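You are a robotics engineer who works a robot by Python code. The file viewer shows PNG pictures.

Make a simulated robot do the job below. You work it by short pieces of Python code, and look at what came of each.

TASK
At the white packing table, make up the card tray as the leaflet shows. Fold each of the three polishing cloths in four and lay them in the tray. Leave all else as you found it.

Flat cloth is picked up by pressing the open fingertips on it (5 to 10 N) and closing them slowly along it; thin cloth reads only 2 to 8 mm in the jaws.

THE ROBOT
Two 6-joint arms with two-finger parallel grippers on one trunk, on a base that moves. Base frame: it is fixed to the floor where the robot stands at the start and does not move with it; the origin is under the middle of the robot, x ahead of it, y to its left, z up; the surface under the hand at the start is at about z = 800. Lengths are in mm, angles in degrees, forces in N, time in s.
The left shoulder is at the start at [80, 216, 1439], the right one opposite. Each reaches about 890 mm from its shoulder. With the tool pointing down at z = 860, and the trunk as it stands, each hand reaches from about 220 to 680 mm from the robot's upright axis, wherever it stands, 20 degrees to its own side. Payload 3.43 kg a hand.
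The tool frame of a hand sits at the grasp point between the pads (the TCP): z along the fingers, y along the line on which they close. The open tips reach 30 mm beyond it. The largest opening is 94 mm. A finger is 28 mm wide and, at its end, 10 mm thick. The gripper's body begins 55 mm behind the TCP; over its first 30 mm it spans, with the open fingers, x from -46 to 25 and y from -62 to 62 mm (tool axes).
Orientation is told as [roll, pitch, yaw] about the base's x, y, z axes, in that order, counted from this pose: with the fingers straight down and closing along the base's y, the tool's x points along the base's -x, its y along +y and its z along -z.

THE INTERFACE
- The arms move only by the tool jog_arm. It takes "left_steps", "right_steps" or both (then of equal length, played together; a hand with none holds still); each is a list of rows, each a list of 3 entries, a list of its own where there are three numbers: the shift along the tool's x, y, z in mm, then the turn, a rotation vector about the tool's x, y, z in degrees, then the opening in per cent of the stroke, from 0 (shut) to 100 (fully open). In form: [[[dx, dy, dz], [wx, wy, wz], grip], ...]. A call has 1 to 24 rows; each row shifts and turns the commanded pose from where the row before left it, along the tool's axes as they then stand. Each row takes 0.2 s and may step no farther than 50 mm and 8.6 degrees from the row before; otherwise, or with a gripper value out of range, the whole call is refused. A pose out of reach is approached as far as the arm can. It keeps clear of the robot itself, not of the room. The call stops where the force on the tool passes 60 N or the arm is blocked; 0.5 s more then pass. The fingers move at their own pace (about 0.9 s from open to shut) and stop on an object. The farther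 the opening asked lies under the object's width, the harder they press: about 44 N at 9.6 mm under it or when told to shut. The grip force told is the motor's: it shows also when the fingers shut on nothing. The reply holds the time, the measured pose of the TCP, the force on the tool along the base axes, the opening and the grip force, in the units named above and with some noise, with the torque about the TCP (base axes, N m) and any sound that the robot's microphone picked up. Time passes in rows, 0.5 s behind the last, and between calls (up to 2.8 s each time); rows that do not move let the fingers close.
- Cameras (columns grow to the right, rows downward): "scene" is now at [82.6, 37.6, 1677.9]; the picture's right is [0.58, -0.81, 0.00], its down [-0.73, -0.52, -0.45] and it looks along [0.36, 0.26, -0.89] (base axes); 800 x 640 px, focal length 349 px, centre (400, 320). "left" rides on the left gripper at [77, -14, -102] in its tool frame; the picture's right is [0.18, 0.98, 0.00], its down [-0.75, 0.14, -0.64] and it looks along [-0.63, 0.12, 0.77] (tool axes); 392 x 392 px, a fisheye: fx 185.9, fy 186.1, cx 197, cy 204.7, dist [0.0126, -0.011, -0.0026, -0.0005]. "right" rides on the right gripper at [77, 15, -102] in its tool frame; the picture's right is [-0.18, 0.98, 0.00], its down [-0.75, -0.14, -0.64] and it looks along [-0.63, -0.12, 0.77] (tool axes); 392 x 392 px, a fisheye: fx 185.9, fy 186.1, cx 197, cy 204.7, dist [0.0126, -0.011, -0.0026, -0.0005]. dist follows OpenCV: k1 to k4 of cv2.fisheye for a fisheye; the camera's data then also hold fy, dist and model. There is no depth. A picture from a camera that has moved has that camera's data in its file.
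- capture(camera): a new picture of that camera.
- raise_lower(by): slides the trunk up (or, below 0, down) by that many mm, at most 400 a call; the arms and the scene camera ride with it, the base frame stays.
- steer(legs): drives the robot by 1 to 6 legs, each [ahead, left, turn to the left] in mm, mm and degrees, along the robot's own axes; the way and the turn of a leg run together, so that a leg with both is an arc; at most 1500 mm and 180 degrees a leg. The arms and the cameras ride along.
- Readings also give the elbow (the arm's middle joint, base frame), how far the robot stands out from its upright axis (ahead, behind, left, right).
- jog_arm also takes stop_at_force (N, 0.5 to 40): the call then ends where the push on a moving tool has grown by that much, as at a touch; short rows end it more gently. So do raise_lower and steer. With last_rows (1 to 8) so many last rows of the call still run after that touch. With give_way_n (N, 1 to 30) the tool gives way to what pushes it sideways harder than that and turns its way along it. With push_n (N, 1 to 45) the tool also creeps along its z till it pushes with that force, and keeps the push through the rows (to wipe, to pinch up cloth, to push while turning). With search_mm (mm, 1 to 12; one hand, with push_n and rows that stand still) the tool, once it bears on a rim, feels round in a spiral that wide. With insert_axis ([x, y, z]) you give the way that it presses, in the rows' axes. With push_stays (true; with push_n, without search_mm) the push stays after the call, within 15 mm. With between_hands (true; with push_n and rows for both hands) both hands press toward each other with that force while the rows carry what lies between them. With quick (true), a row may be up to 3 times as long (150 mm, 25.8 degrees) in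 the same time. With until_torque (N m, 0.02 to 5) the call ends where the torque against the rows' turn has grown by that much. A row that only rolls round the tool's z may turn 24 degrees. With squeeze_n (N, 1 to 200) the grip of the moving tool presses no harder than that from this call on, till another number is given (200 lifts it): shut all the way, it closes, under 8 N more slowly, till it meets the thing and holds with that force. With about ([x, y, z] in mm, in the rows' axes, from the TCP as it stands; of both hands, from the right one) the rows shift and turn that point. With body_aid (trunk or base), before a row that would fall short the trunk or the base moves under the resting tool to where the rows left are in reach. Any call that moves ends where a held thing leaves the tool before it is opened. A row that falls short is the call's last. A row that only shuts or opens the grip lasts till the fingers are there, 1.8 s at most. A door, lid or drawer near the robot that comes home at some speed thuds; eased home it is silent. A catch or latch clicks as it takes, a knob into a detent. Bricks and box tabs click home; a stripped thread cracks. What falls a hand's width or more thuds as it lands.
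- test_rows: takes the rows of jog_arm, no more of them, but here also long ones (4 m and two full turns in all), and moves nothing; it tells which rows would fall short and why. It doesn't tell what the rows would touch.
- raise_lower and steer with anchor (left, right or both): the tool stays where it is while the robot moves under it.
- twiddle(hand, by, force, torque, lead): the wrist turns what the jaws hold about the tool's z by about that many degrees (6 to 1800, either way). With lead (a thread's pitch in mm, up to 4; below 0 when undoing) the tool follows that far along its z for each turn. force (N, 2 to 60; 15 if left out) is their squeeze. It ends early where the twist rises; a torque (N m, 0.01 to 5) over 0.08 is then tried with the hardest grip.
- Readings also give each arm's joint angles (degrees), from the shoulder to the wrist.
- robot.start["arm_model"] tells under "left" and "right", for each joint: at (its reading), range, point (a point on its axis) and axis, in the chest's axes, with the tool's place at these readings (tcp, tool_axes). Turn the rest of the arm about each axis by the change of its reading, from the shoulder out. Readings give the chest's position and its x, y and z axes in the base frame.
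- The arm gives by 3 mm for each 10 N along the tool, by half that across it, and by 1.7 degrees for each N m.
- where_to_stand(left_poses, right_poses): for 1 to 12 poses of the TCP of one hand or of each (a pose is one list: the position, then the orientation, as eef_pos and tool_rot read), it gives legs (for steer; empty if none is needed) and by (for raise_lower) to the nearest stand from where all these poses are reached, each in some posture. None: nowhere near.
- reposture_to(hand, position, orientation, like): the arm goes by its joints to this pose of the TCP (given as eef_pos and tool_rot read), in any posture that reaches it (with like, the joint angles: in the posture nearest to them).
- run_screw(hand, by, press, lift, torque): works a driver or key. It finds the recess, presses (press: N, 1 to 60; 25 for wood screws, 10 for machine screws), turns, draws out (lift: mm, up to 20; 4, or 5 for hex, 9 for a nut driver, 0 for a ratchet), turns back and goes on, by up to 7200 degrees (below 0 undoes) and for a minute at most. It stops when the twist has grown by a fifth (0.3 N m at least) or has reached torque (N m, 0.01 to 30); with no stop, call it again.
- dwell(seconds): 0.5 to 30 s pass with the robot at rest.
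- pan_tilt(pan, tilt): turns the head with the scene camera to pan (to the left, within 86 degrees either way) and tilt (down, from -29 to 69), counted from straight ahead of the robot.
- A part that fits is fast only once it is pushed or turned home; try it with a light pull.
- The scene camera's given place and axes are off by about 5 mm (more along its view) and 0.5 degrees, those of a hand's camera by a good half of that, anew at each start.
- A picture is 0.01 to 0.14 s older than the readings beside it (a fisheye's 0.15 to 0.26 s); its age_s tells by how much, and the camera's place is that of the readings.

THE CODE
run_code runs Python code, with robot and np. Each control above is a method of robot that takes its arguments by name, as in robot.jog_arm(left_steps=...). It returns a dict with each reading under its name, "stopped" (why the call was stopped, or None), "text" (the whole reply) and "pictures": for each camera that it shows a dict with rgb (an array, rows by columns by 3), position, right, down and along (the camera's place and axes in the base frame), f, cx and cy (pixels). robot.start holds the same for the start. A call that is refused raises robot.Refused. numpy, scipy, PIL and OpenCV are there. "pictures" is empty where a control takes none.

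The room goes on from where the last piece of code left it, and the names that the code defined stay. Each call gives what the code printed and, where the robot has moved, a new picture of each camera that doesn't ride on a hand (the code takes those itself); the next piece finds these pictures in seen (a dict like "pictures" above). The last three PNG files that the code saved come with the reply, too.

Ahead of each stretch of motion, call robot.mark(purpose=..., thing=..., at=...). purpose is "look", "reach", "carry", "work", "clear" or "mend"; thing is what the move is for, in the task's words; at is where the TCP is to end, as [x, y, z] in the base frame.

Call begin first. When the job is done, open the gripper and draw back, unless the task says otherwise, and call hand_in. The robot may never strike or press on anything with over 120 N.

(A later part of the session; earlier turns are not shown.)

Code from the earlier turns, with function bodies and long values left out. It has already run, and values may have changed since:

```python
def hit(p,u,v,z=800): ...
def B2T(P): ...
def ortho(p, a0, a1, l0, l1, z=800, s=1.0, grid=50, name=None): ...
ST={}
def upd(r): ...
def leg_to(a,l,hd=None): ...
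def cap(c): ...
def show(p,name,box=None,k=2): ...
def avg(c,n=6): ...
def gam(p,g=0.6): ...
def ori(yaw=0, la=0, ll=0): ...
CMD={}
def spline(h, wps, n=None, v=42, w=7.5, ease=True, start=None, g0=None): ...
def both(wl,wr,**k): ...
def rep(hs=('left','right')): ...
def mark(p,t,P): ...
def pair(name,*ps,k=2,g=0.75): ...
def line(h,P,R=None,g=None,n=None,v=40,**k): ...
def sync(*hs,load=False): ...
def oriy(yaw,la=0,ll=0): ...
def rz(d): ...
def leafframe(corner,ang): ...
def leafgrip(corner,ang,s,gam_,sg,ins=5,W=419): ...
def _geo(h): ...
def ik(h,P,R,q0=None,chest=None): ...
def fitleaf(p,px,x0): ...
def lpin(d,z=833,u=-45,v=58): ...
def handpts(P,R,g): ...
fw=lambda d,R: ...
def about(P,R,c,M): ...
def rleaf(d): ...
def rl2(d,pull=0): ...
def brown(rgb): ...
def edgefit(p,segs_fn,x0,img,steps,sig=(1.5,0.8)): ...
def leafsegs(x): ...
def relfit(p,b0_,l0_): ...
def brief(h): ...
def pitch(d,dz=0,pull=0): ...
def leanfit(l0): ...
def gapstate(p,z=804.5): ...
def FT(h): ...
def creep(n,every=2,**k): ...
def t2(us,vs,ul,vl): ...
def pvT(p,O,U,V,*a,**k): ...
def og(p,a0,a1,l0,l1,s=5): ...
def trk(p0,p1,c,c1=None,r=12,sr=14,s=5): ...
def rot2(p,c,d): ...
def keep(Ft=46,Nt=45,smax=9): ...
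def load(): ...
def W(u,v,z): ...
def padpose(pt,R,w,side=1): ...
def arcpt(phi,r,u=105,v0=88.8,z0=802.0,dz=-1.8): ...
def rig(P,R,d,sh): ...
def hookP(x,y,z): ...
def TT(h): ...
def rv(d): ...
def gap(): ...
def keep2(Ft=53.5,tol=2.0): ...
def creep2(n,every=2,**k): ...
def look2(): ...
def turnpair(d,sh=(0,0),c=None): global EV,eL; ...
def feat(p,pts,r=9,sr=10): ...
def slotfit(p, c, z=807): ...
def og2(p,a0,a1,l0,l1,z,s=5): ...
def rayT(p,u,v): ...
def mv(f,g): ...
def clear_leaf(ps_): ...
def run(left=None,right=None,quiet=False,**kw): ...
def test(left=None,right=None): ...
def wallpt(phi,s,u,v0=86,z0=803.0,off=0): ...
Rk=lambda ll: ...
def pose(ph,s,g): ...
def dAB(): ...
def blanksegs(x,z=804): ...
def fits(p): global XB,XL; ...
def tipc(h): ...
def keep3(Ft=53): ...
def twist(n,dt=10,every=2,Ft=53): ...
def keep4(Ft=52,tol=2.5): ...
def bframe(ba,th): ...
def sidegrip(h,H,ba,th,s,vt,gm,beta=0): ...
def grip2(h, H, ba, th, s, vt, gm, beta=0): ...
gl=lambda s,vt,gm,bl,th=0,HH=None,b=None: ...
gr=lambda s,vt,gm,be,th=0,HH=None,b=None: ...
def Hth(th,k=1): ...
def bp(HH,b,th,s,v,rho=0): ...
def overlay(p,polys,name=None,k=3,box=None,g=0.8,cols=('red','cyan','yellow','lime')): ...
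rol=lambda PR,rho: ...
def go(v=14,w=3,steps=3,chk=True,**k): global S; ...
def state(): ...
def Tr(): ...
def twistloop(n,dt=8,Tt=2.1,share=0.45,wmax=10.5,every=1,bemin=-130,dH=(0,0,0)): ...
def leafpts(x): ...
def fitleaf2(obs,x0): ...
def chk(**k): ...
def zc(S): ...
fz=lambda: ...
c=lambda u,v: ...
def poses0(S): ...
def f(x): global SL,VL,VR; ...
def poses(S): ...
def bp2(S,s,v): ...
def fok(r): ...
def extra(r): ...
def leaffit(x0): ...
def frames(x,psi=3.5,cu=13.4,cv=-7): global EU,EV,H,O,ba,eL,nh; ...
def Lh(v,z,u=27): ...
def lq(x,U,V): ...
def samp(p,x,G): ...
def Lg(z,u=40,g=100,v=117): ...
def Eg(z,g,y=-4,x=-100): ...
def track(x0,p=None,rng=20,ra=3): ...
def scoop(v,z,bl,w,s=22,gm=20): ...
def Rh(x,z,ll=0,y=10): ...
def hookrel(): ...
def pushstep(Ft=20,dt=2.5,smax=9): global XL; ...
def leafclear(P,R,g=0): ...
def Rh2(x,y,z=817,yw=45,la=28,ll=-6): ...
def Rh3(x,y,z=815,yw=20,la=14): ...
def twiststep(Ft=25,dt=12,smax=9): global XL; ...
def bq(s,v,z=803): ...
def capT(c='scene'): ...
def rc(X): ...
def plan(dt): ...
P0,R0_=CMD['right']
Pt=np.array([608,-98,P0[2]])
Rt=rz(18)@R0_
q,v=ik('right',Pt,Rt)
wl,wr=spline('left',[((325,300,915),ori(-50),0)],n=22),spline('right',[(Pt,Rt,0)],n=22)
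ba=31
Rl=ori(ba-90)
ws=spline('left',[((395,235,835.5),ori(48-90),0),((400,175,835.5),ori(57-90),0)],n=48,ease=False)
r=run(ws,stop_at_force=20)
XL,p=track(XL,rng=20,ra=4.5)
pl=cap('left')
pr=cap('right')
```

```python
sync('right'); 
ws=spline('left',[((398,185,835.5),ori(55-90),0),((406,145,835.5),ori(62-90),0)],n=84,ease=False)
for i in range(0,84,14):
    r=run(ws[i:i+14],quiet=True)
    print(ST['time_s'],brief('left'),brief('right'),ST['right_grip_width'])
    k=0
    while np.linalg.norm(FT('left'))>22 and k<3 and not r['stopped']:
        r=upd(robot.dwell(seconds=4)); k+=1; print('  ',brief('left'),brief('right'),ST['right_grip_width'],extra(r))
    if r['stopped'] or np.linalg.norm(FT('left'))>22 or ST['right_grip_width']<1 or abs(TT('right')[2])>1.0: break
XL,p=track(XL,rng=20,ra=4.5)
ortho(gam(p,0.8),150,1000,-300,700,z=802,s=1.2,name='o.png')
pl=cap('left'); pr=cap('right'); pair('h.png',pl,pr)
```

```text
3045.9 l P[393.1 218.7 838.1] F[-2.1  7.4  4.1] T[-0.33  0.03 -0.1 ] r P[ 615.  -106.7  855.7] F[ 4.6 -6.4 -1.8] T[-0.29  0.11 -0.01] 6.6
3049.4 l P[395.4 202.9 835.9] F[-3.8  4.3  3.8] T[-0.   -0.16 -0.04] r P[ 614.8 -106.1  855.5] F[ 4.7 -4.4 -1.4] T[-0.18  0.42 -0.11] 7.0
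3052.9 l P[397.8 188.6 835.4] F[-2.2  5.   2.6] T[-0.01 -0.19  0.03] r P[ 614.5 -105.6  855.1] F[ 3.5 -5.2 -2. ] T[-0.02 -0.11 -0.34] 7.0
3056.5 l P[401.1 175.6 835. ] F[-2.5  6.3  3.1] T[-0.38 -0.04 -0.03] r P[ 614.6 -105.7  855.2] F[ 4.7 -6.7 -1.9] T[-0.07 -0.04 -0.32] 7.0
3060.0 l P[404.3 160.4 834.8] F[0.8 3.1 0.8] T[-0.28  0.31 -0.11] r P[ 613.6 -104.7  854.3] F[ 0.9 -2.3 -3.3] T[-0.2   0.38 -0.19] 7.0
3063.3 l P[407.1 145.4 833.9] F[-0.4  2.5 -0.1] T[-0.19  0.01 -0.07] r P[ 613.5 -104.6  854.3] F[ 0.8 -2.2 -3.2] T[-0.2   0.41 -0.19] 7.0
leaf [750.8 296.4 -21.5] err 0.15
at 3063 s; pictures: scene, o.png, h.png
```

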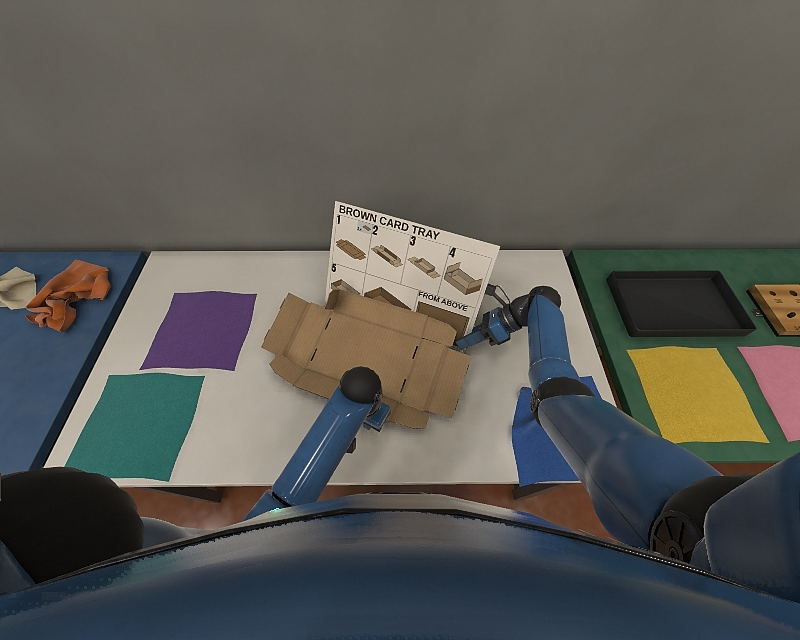

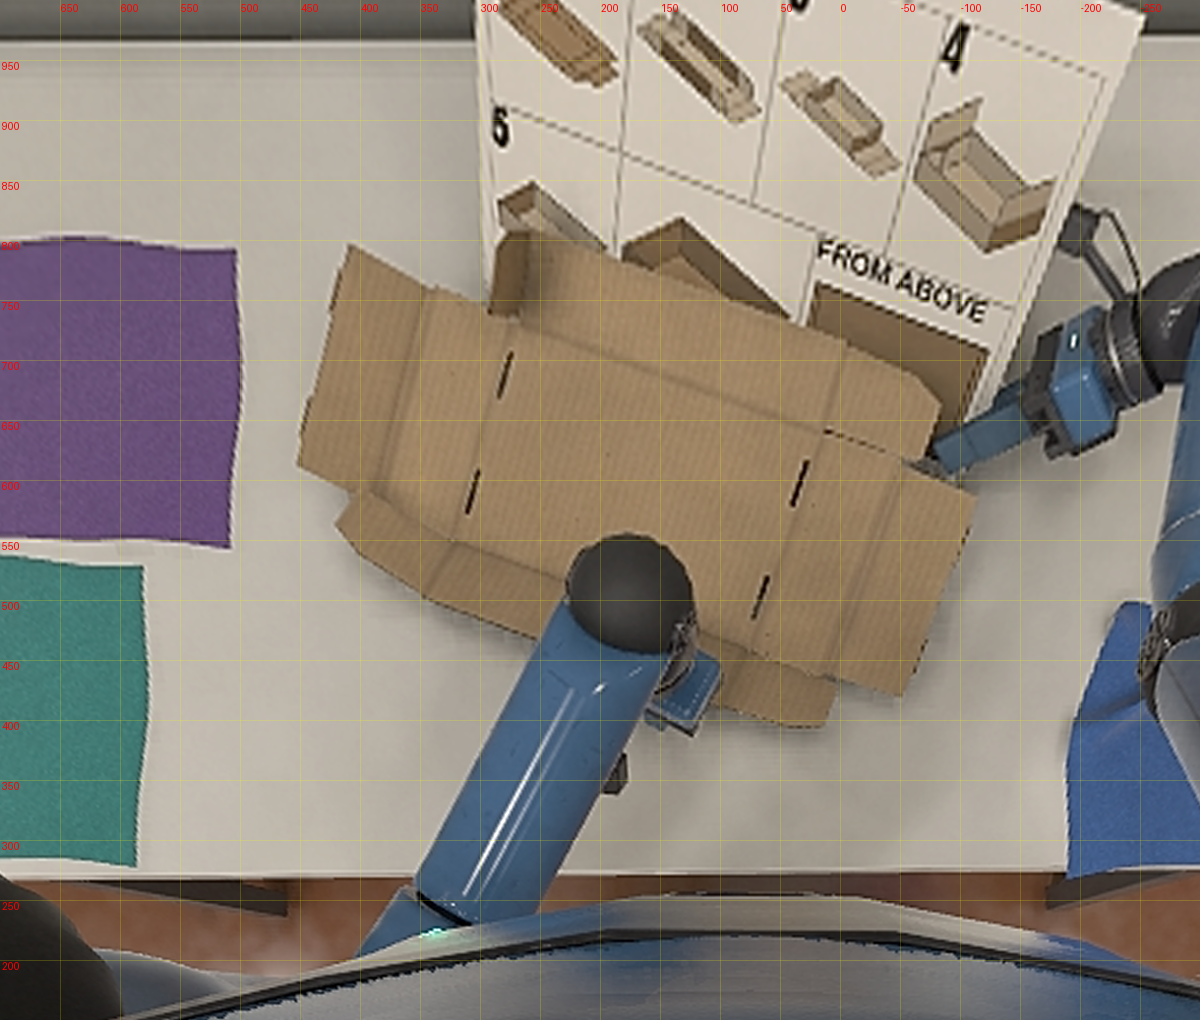

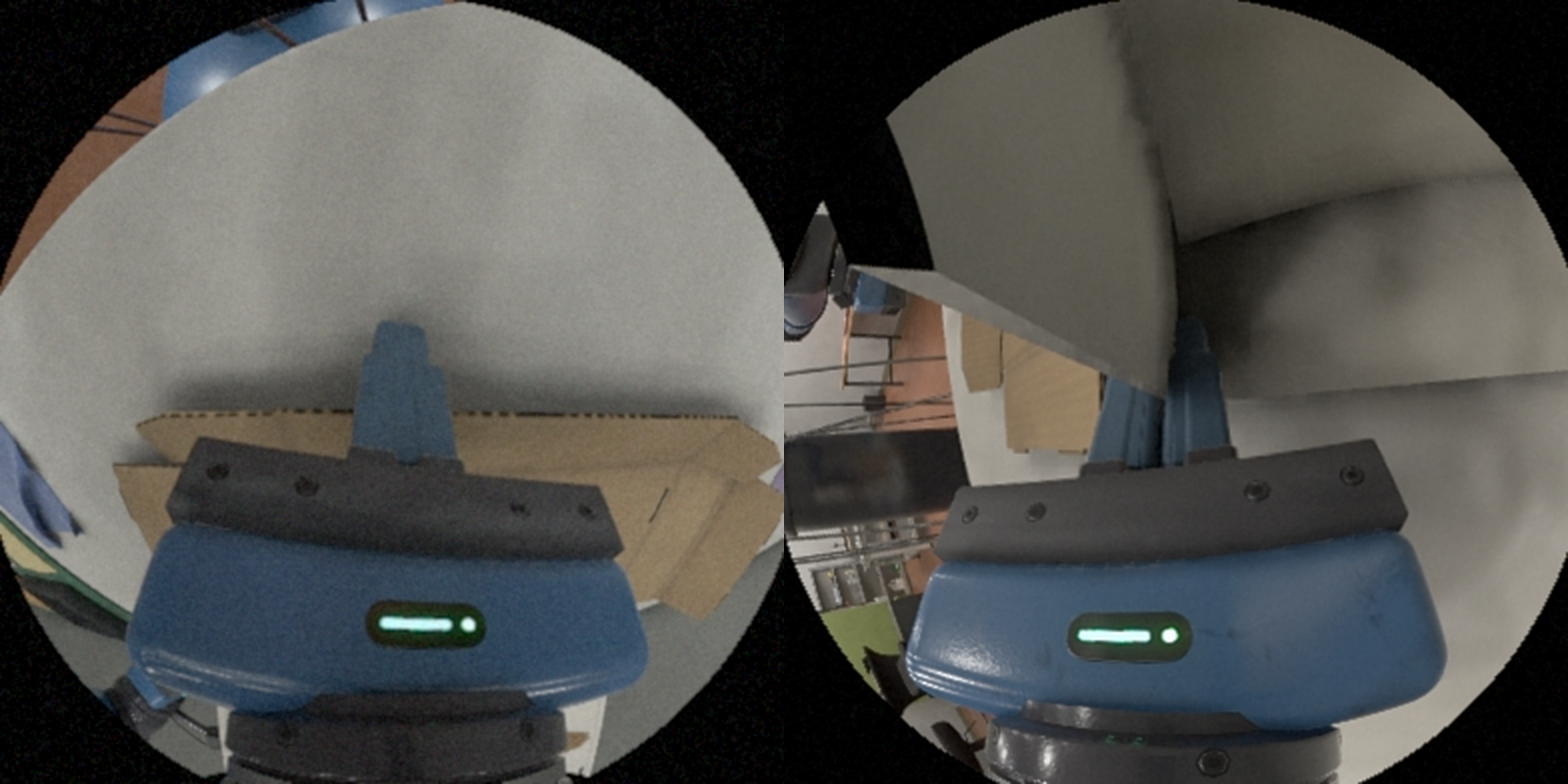

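```python
sync()
P,R=CMD['left']
mark('mend','lift the hand off the freed card tray blank',(430,170,925))
r=run(spline('left',[(P+[-8,4,35],R,0),((430,170,925),ori(-20),100)])); assert not r['stopped']
mark('mend','put the leaflet back in its place',(657,-114,854))
r=upd(robot.steer(legs=[leg_to(125,60)],anchor='right')); print(r['stopped'],extra(r)); sync(); rep()
P,R=CMD['right']; Pt=np.array([658,-114,853.5]); Rt=rz(10.5)@R
print(ik('right',Pt,Rt))
ws=spline('right',[(Pt,Rt,0)],n=14); assert test(right=ws)
r=run(right=ws)
XL,p=track([726,304,-12],rng=20,ra=4.5)
ortho(gam(p,0.8),150,1000,-300,700,z=802,s=1.2,name='o.png')
```

```text
left P [430.3 170.6 925.5] cmd-meas [-0.3 -0.6 -0.5] z [ 0. -0. -1.] F [0.8 1.4 0.6] w 93.4 gf 0.2 J [-22.7, -6.3, 0.0, 120.0, 0.2, -113.5, 3.2]
None []
left P [488.6 159.  925. ] cmd-meas [0. 0. 0.] z [ 0. -0. -1.] F [1.3 0.3 0.3] w 93.4 gf 0.1 J [-22.7, -6.3, 0.0, 120.0, 0.2, -113.5, 3.2]
right P [ 613.7 -105.   853.9] cmd-meas [0. 0. 0.] z [-0.14  0.76 -0.64] F [ 1.3 -2.3 -2.5] w 6.6 gf 44.3 J [13.7, 16.0, 0.0, 66.5, 46.4, -103.2, 107.3]
(array([  11.92977472,   32.07865645,    0.        ,   40.72895356,
         41.54332058, -102.09811607,   94.18173225]), np.float64(0.0))
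right P [ 656.5 -114.7  854.2] cmd-meas [ 1.5  0.7 -0.7] z [-0.27  0.72 -0.64] F [ 1.5 -2.1 -3.2] w 6.6 gf 43.9 J [12.1, 32.0, 0.0, 40.9, 41.7, -102.2, 94.2]
leaf [712.  305.  -10.1] err 0.18
at 3070 s; pictures: scene, o.png
```

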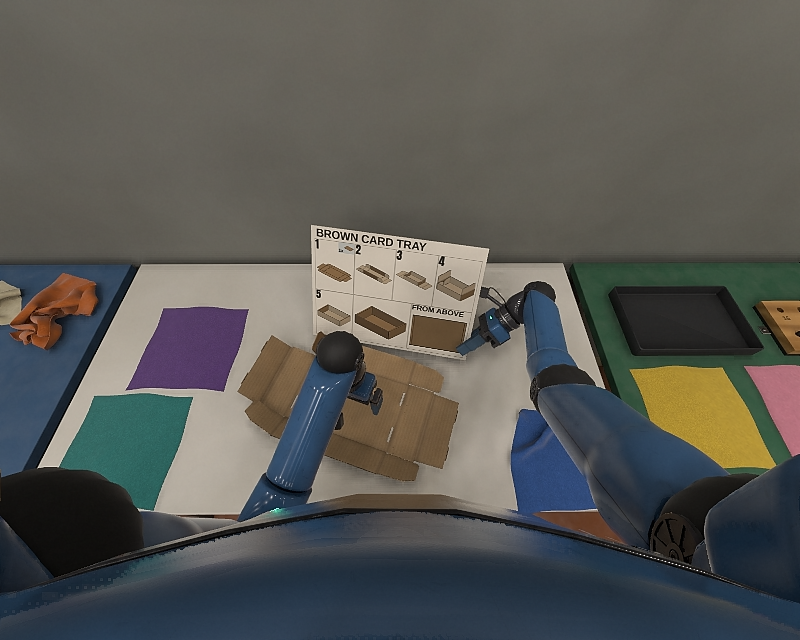

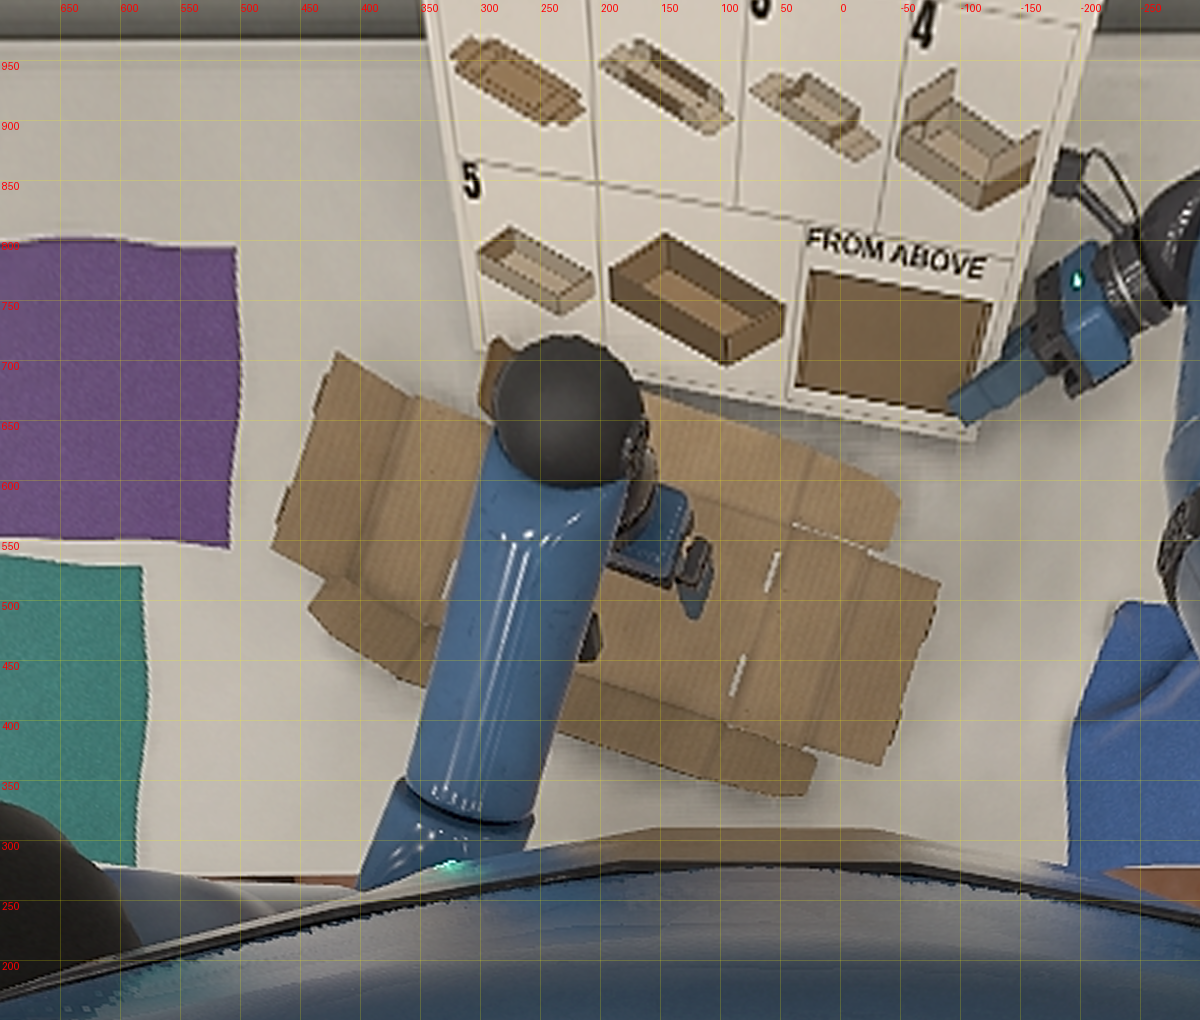

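```python
sync(); P,R=CMD['right']
for Pq in [(345,130,835),(540,130,835),(440,130,835),(520,-60,930)]:
    print(ik('right',Pq,ori(90),chest=[40,200,1401] if Pq[2]<900 else None)[0].round())
ws=[(P,R,32)]*3+spline('right',[(P-58*R[:,2]+[-4,0,4],R,32),((600,-160,920),R,32),((470,-40,925),ori(90),100)],g0=32)
print(len(ws)); assert test(right=ws)
mark('clear','leaflet',(470,-40,925))
r=run(right=ws); assert not r['stopped']
XL,p=track(XL,rng=7,ra=3)
mark('reach','card tray blank',(403,299,925))
r=upd(robot.steer(legs=[leg_to(40,200)])); print(r['stopped'],extra(r)); sync(); rep()
p=avg('scene',3); XL,p=track(XL,p,rng=7,ra=3)
ortho(gam(p,0.8),250,800,-150,550,z=802,s=1.8,name='o.png')
pl=cap('left'); pr=cap('right'); pair('h.png',pl,pr)
```

```text
[-33. -14.   0. 110.  -0. -97. -57.]
[-19.  14.   0.  79.  -0. -93. -71.]
[-24.  -1.   0.  98.  -0. -97. -66.]
[ -17.   -2.    0.  117.   -0. -114.  -73.]
30
TEST ['right hand would fall short: row 3, 4, 5, 6, 9, 10, 11, 12, 13, 14, 15 (row 3: joint 5 at its end (1 is at the shoulder); short by 7.0 mm and 0.0 degrees; another posture of the arm reaches the last pose; with body_aid the robot looks for a place from which the rows are in reach)']
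Traceback (most recent call last):
  File "code187", line 6, in <module>
    print(len(ws)); assert test(right=ws)
                           ~~~~^^^^^^^^^^
AssertionError
at 3070 s; pictures: scene
```

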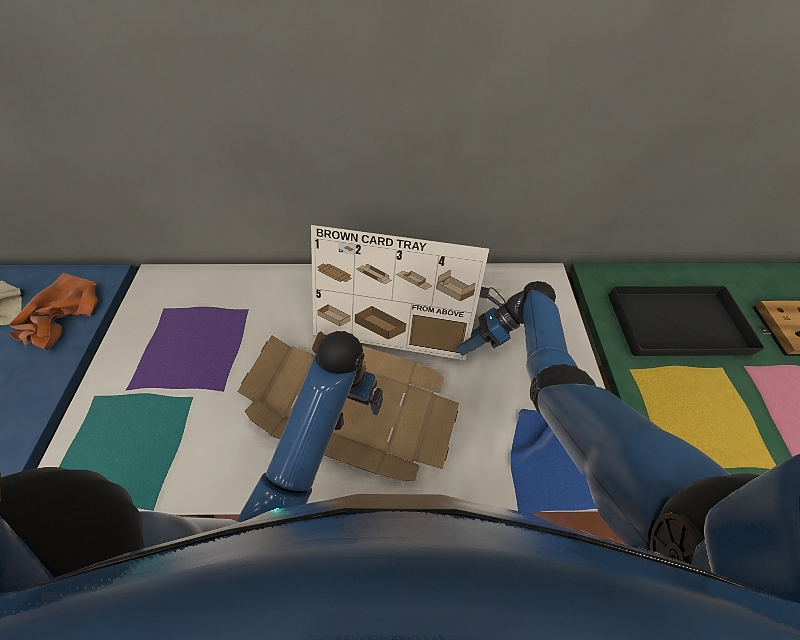

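```python
def chk(h,ws,chest=None):
    q0=None; out=[]
    for P_,R_,g_ in ws[::max(1,len(ws)//10)]+[ws[-1]]:
        q,v=ik(h,P_,R_,q0,chest); q0=q; out.append(np.r_[q[[0,1,3,4,5,6]],v].round())
    return np.array(out)
P,R=CMD['right']; R2=rz(-8)@R
ws=[(P,R,32)]*3+spline('right',[(P+[-4,-46,14],R,32),((590,-160,880),R2,32),((470,-40,905),ori(90),100)],g0=32)
print(chk('right',ws)); assert test(right=ws)
mark('clear','leaflet',(470,-40,905))
r=run(right=ws); assert not r['stopped']
XL,p=track(XL,rng=7,ra=3)
mark('reach','card tray blank',(403,299,925))
r=upd(robot.steer(legs=[leg_to(40,200)])); print(r['stopped'],extra(r)); sync(); rep()
p=avg('scene',3); XL,p=track(XL,p,rng=7,ra=3)
ortho(gam(p,0.8),250,800,-150,550,z=802,s=1.8,name='o.png')
pl=cap('left'); pr=cap('right'); pair('h.png',pl,pr)
```

```text
[[  12.   32.   41.   42. -102.   94.    0.]
 [  12.   32.   41.   42. -102.   94.    0.]
 [  17.   31.   45.   40. -108.   93.    0.]
 [  22.   13.   76.   45. -113.  109.    0.]
 [  23.    5.   88.   46. -111.  124.    0.]
 [  24.   -2.   98.   45. -107.  139.    0.]
 [  23.   -8.  107.   42. -103.  154.    0.]
 [  20.  -13.  114.   37.  -98.  170.    0.]
 [  15.  -17.  119.   31.  -93. -172.    0.]
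 [   8.  -20.  123.   23.  -90. -152.    0.]
 [  -1.  -21.  126.   14.  -91. -129.    0.]
 [ -10.  -19.  126.    7.  -95. -107.    0.]
 [ -18.  -15.  124.    2. -101.  -87.    0.]
 [ -23.  -11.  120.    0. -108.  -70.    0.]
 [ -24.  -10.  119.   -0. -110.  -66.    0.]]
TEST ['right hand would fall short: row 8, 9, 10, 11, 12, 13, 14 (row 8: joint 6 at its end (1 is at the shoulder); short by 6.0 mm and 5.0 degrees; another posture of the arm reaches the last pose; with body_aid the robot looks for a place from which the rows are in reach)']
Traceback (most recent call last):
  File "code188", line 9, in <module>
    print(chk('right',ws)); assert test(right=ws)
                                   ~~~~^^^^^^^^^^
AssertionError
at 3070 s; pictures: scene
```

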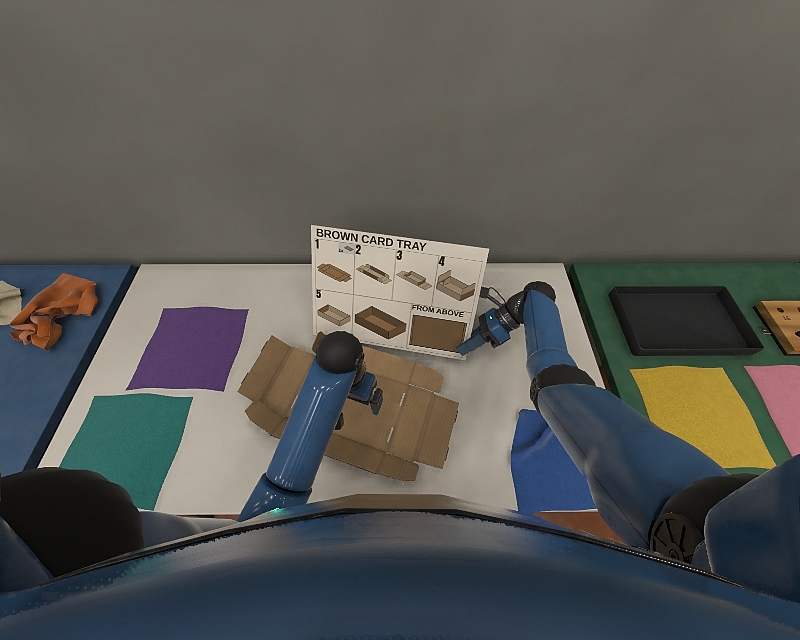

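```python
P,R=CMD['right']; R2=rz(-3)@R
ws=[(P,R,32)]*3+spline('right',[(P+[-4,-46,14],R,32),((590,-160,880),R2,32),((470,-70,900),ori(-45),100)],g0=32)
print(len(ws),chk('right',ws)); assert test(right=ws)
mark('clear','leaflet',(470,-70,900))
r=run(right=ws); assert not r['stopped']
XL,p=track(XL,rng=7,ra=3)
mark('reach','card tray blank',(403,299,925))
r=upd(robot.steer(legs=[leg_to(40,200)])); print(r['stopped'],extra(r)); sync(); rep()
p=avg('scene',3); XL,p=track(XL,p,rng=7,ra=3)
ortho(gam(p,0.8),250,800,-150,550,z=802,s=1.8,name='o.png')
pl=cap('left'); pr=cap('right'); pair('h.png',pl,pr)
```

```text
18 [[  12.   32.   41.   42. -102.   94.    0.]
 [  12.   32.   41.   42. -102.   94.    0.]
 [  12.   32.   41.   42. -102.   94.    0.]
 [  15.   33.   41.   41. -104.   93.    0.]
 [  17.   32.   44.   40. -108.   93.    0.]
 [  19.   20.   65.   42. -114.   99.    0.]
 [  19.   15.   74.   40. -117.   98.    2.]
 [  18.   12.   82.   37. -119.   93.    4.]
 [  16.    8.   88.   33. -121.   89.    6.]
 [  14.    5.   94.   29. -122.   84.    7.]
 [  11.    2.  100.   25. -121.   79.    6.]
 [   8.   -1.  105.   21. -121.   75.    6.]
 [   5.   -4.  110.   17. -119.   72.    4.]
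 [   0.   -6.  113.   13. -117.   69.    2.]
 [  -5.   -8.  116.   10. -115.   66.    0.]
 [ -10.  -10.  119.    5. -112.   65.    0.]
 [ -15.  -11.  120.    2. -110.   63.    0.]
 [ -18.  -12.  120.   -0. -109.   63.    0.]
 [ -18.  -12.  120.   -0. -109.   63.    0.]]
TEST ['right hand would fall short: row 7, 8, 9, 10, 11, 12, 13, 14 (row 7: joint 5 at its end (1 is at the shoulder); short by 19.0 mm and 3.0 degrees; another posture of the arm reaches the last pose; with body_aid the robot looks for a place from which the rows are in reach)']
Traceback (most recent call last):
  File "code189", line 4, in <module>
    print(len(ws),chk('right',ws)); assert test(right=ws)
                                           ~~~~^^^^^^^^^^
AssertionError
at 3070 s; pictures: scene
```

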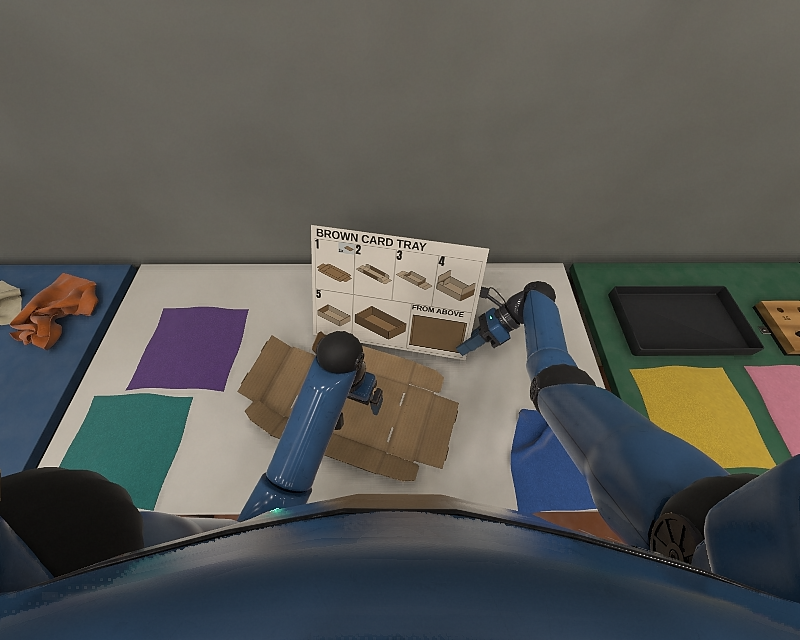

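```python
P,R=CMD['right']; R2=rz(-24)@R
ws=[(P,R,32)]*3+spline('right',[(P+[-4,-46,14],R,32),((595,-160,872),R2,32),((490,-70,895),ori(-45,12),100)],g0=32)
print(len(ws),chk('right',ws)[:,4]); assert test(right=ws)
mark('clear','leaflet',(490,-70,895))
r=run(right=ws); assert not r['stopped']
XL,p=track(XL,rng=7,ra=3)
mark('reach','card tray blank',(403,299,925))
r=upd(robot.steer(legs=[leg_to(40,200)])); print(r['stopped'],extra(r)); sync(); rep()
p=avg('scene',3); XL,p=track(XL,p,rng=7,ra=3)
ortho(gam(p,0.8),250,800,-150,550,z=802,s=1.8,name='o.png')
pl=cap('left'); pr=cap('right'); pair('h.png',pl,pr)
```

```text
23 [-102. -102. -107. -107. -106. -108. -109. -109. -106. -102.  -98.  -95.
  -95.]
right P [489.5 -70.  895.9] cmd-meas [ 0.5 -0.  -0.9] z [ 0.21  0.   -0.98] F [ 0.  -1.  -0.4] w 94.1 gf 0.0 J [-19.6, -15.5, 0.0, 121.9, -4.0, -95.0, 63.7]
leaf [705.9 305.4 -10.8] err 0.17
None []
left P [400.9 299.  925.4] cmd-meas [0. 0. 0.] z [ 0. -0. -1.] F [0.8 1.1 0.8] w 93.4 gf 0.1 J [-22.7, -6.4, 0.0, 120.0, 0.2, -113.5, 3.2]
right P [402.7  70.2 894.7] cmd-meas [0. 0. 0.] z [ 0.21  0.   -0.98] F [-0.1 -1.4  0.9] w 94.1 gf 0.1 J [-19.6, -15.6, 0.0, 121.9, -4.0, -94.9, 63.6]
leaf [704.6 304.6 -10.8] err 0.1
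at 3079 s; pictures: scene, o.png, h.png
```

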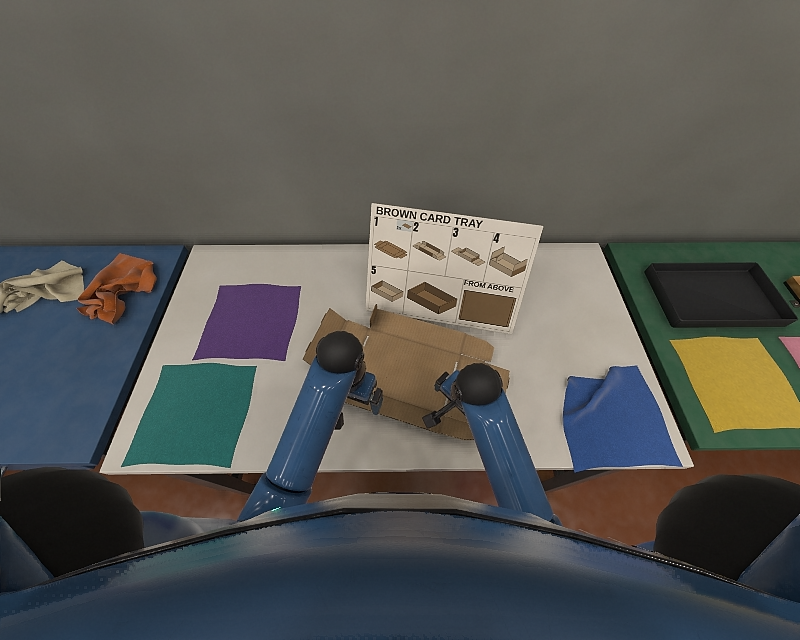

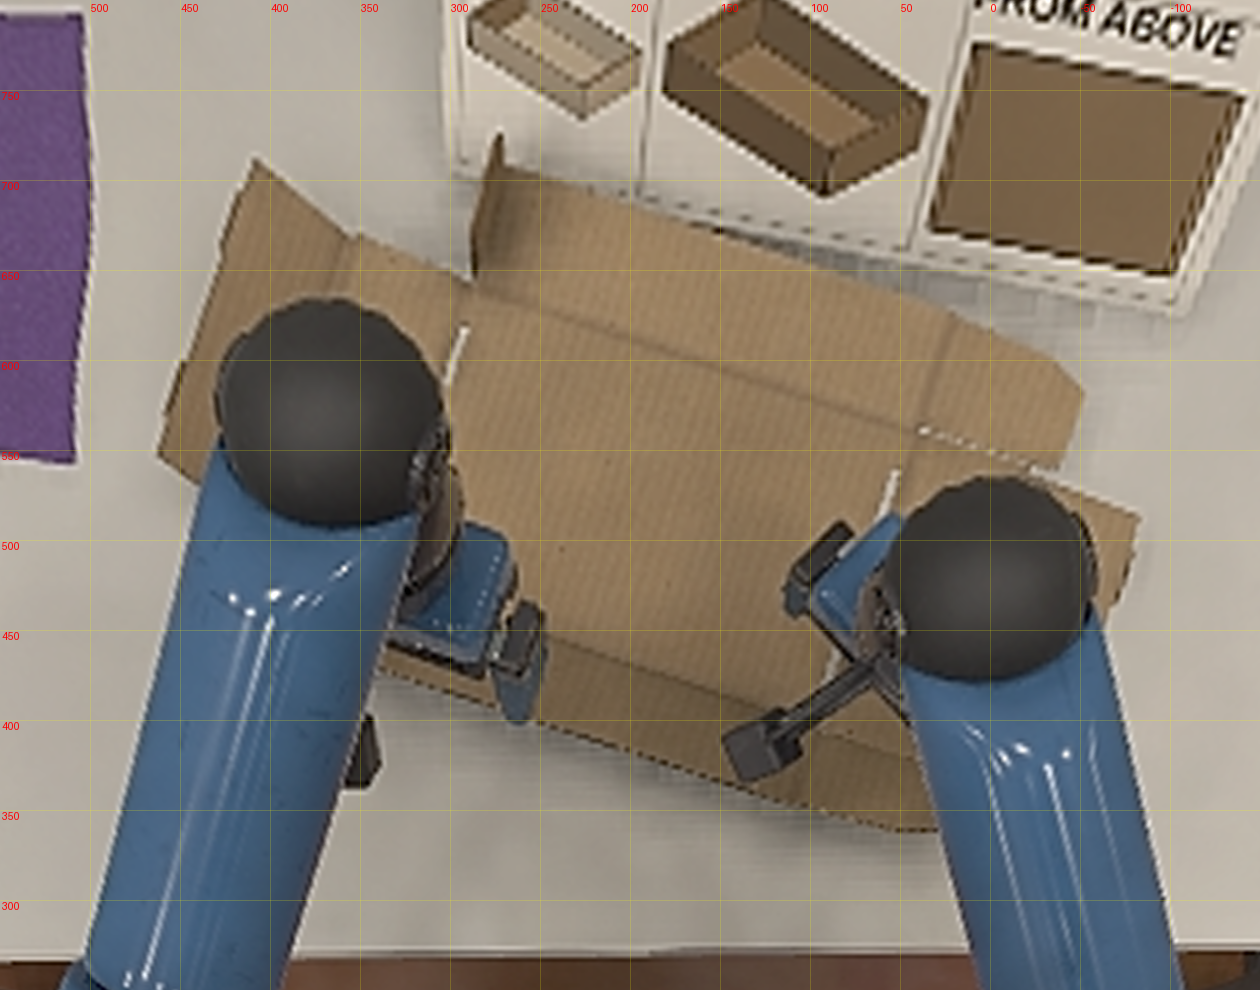

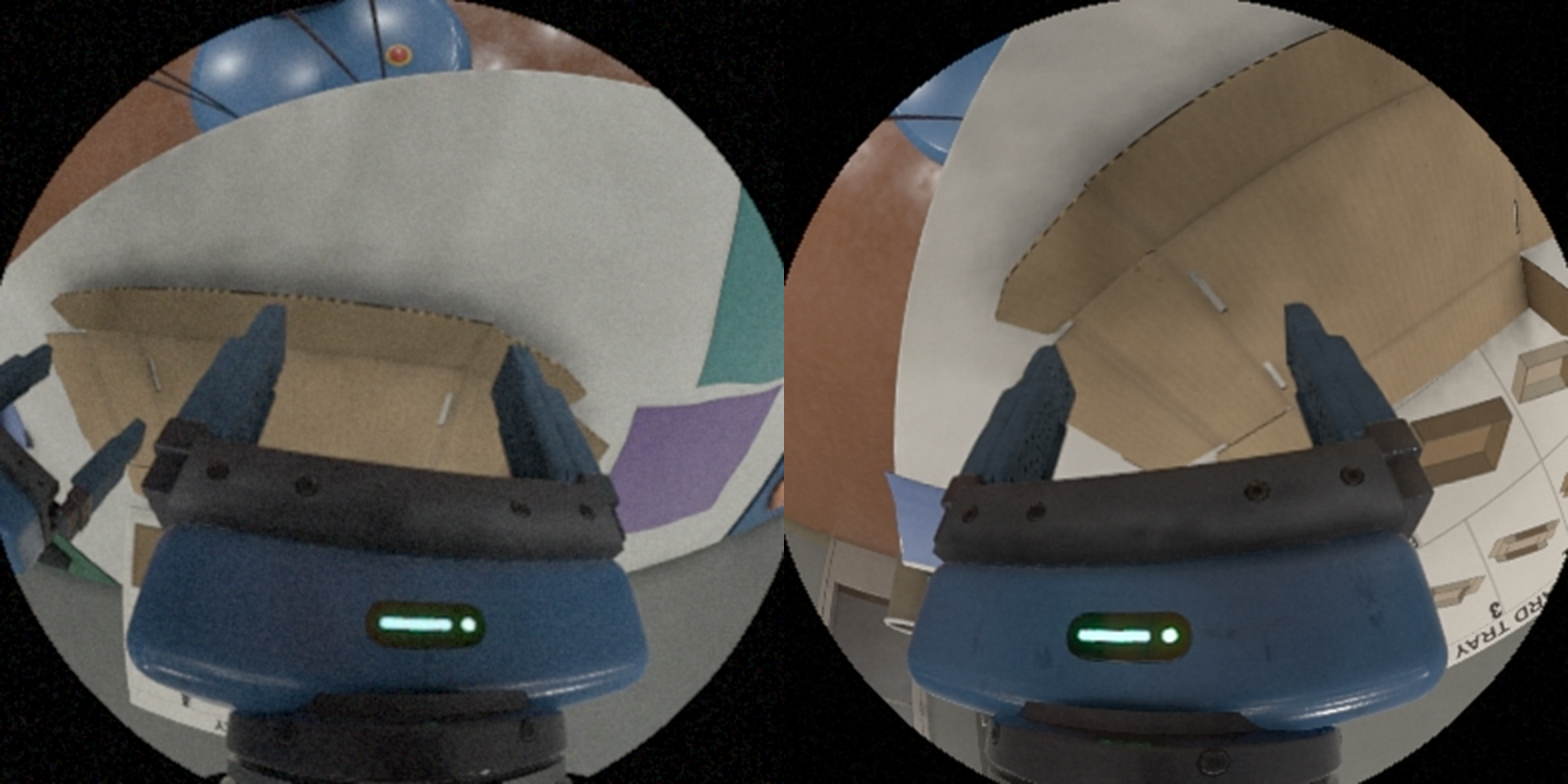

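```python
Rp=ori(-17.7); Pp=np.array([546,238,831.])
a=spline('left',[(Pp+[-25,10,40],Rp,100),(Pp+[0,0,8],Rp,100)],n=8)
a+=spline('left',[(Pp,Rp,100)],n=2,start=a[-1][:2],ease=False)+[(Pp,Rp,100)]
b=spline('right',[((350,100,895),ori(90),100)],n=23)
assert test(right=b)
mark('reach','card tray blank',Pp)
r=run(a,b[:11]); assert not r['stopped']
fz=FT('left')[2]; z=831+np.clip((fz-10)/5,-3,3); print(fz,z)
mark('carry','card tray blank',(450,255,z))
r=run(spline('left',[((450,255,z),ori(0),100)],n=12),b[11:])
p=avg('scene',3)
ortho(gam(p,0.8),250,800,-150,550,z=802,s=1.8,name='o.png')
pl=avg('left',3); pr=avg('right',3); pair('h.png',pl,pr)
```

```text
left P [544.7 239.8 833.1] cmd-meas [ 1.3 -1.8 -2.1] z [ 0.  0. -1.] F [1.1 1.2 6.3] w 93.4 gf 0.1 J [-22.8, 17.2, 0.0, 74.4, 0.0, -91.6, 5.2]
right P [376.3  86.6 895.2] cmd-meas [ 1.3 -2.2 -0.4] z [ 0.11  0.07 -0.99] F [ 1.2 -0.6  0.8] w 94.1 gf 0.0 J [-20.1, -16.2, 0.0, 122.8, 1.4, -99.2, 0.4]
6.299999999999999 830.26
left P [449.5 256.6 833.1] cmd-meas [ 0.5 -1.6 -2.8] z [ 0.  0. -1.] F [3.2 1.2 3.4] w 93.4 gf 0.0 J [-26.2, 1.6, 0.0, 94.6, 0.0, -96.2, 26.2]
right P [349.  102.1 895.4] cmd-meas [ 1.  -2.1 -0.4] z [ 0. -0. -1.] F [-0.5 -2.   0. ] w 94.1 gf 0.0 J [-26.7, -15.0, 0.0, 122.2, -0.2, -107.2, -63.4]
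at 3084 s; pictures: scene, o.png, h.png
```

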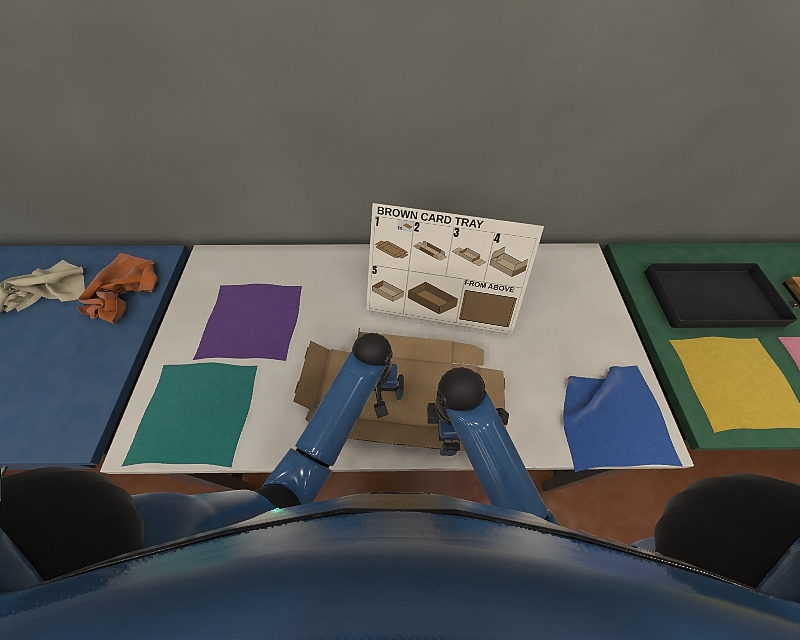

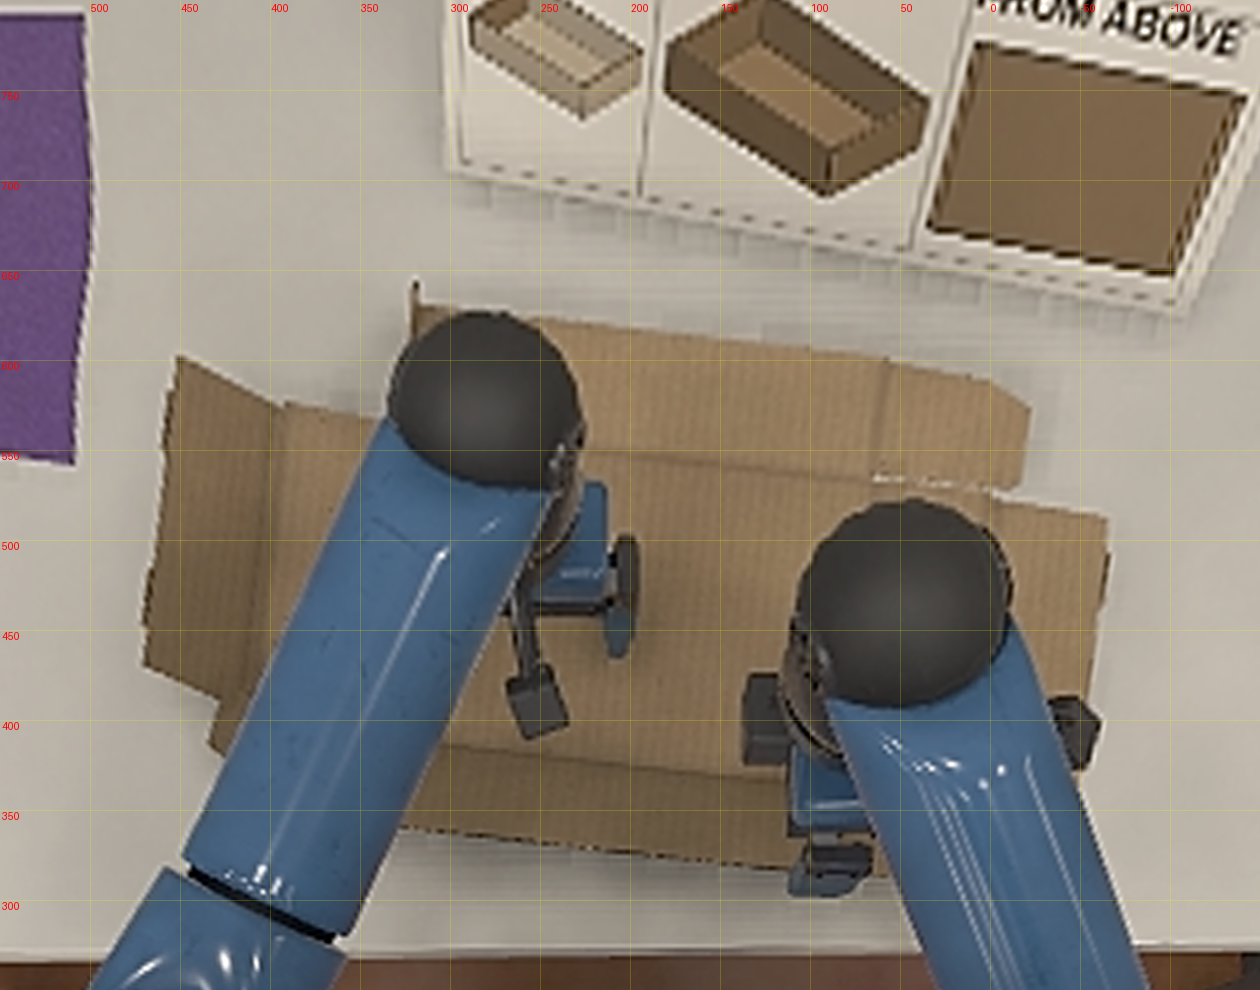

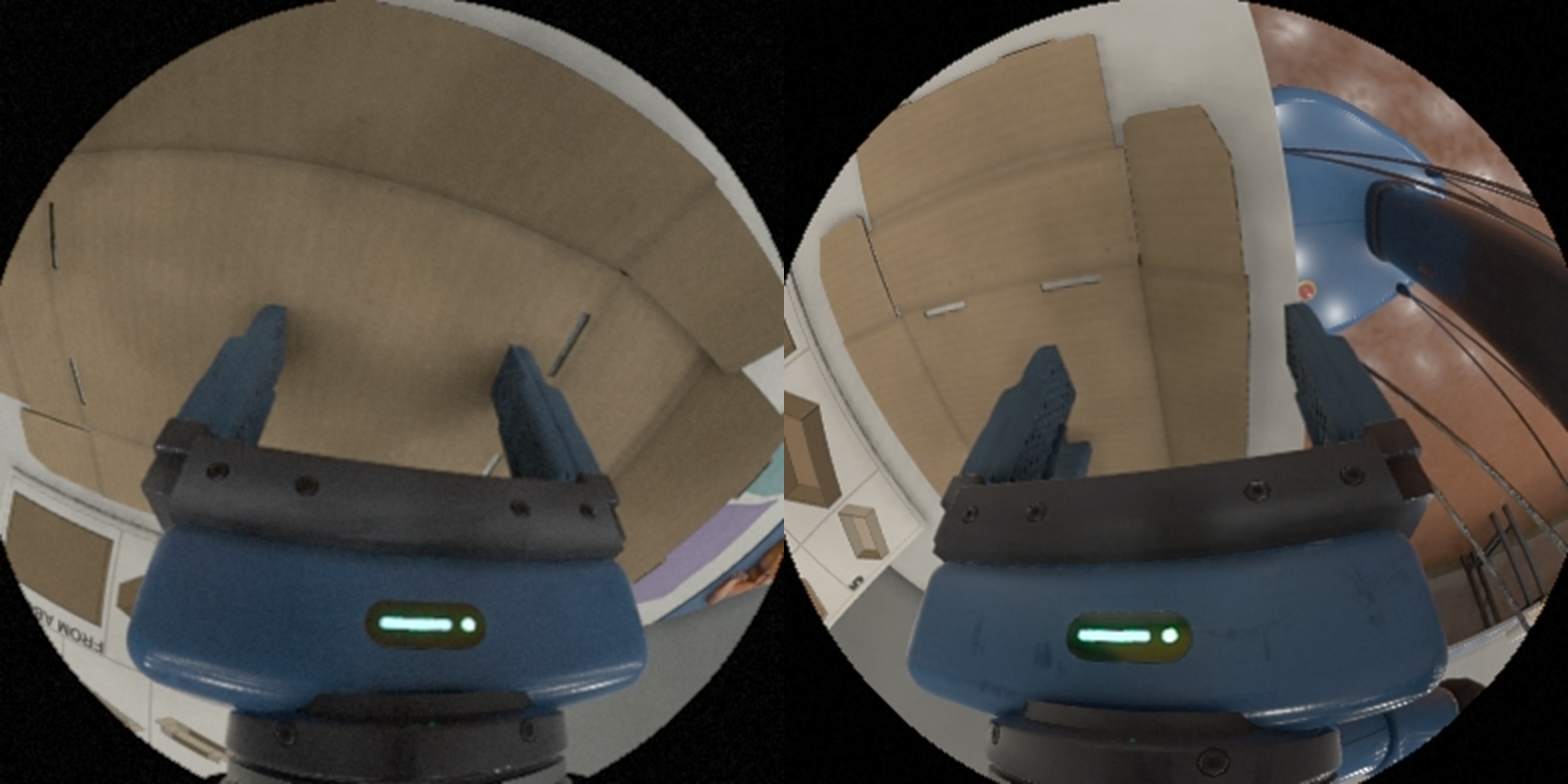

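```python
def hp(p,x,y,z=802.5,off=0,k=2): return B2T(hit(p,(x-off+0.5)/k-0.5,(y+0.5)/k-0.5,z))
for n,(x,y) in dict(LNo=(588,315),LNi=(553,375),RNo=(52,203),RNi=(55,268),RFi=(73,360),RFo=(83,402),cornerLN=(626,273),cornerRF=(88,429)).items(): print('L',n,hp(pl,x,y).round(1))
for n,(x,y) in dict(RNo=(1099,280),RNi=(1043,288),RFi=(964,305),RFo=(926,314),cRN=(1140,262),cRF=(898,315),flapN=(1093,35),tabo=(1054,41),tabi=(1001,56),outerN=(1118,147)).items(): print('R',n,hp(pr,x,y,off=784).round(1))
show(gam(pl,0.7),'a.png',k=3); show(gam(pr,0.7),'b.png',k=3)
```

```text
L LNo [415.6 334.1 802.5]
L LNi [448.2 330.9 802.5]
L RNo [390.6  89.9 802.5]
L RNi [423.9  86.1 802.5]
L RFi [478.8  82.1 802.5]
L RFo [509.9  77.4 802.5]
L cornerLN [392.3 343.6 802.5]
L cornerRF [533.8  71.  802.5]
R RNo [390.7  84.9 802.5]
R RNi [424.1  81.3 802.5]
R RFi [480.1  76.6 802.5]
R RFo [513.   73.1 802.5]
R cRN [366.1  79.8 802.5]
R cRF [538.1  65.8 802.5]
R flapN [361.8 -47.6 802.5]
R tabo [380.7 -51.5 802.5]
R tabi [408.9 -55.5 802.5]
R outerN [363.   17.  802.5]
at 3084 s; pictures: a.png, b.png
```

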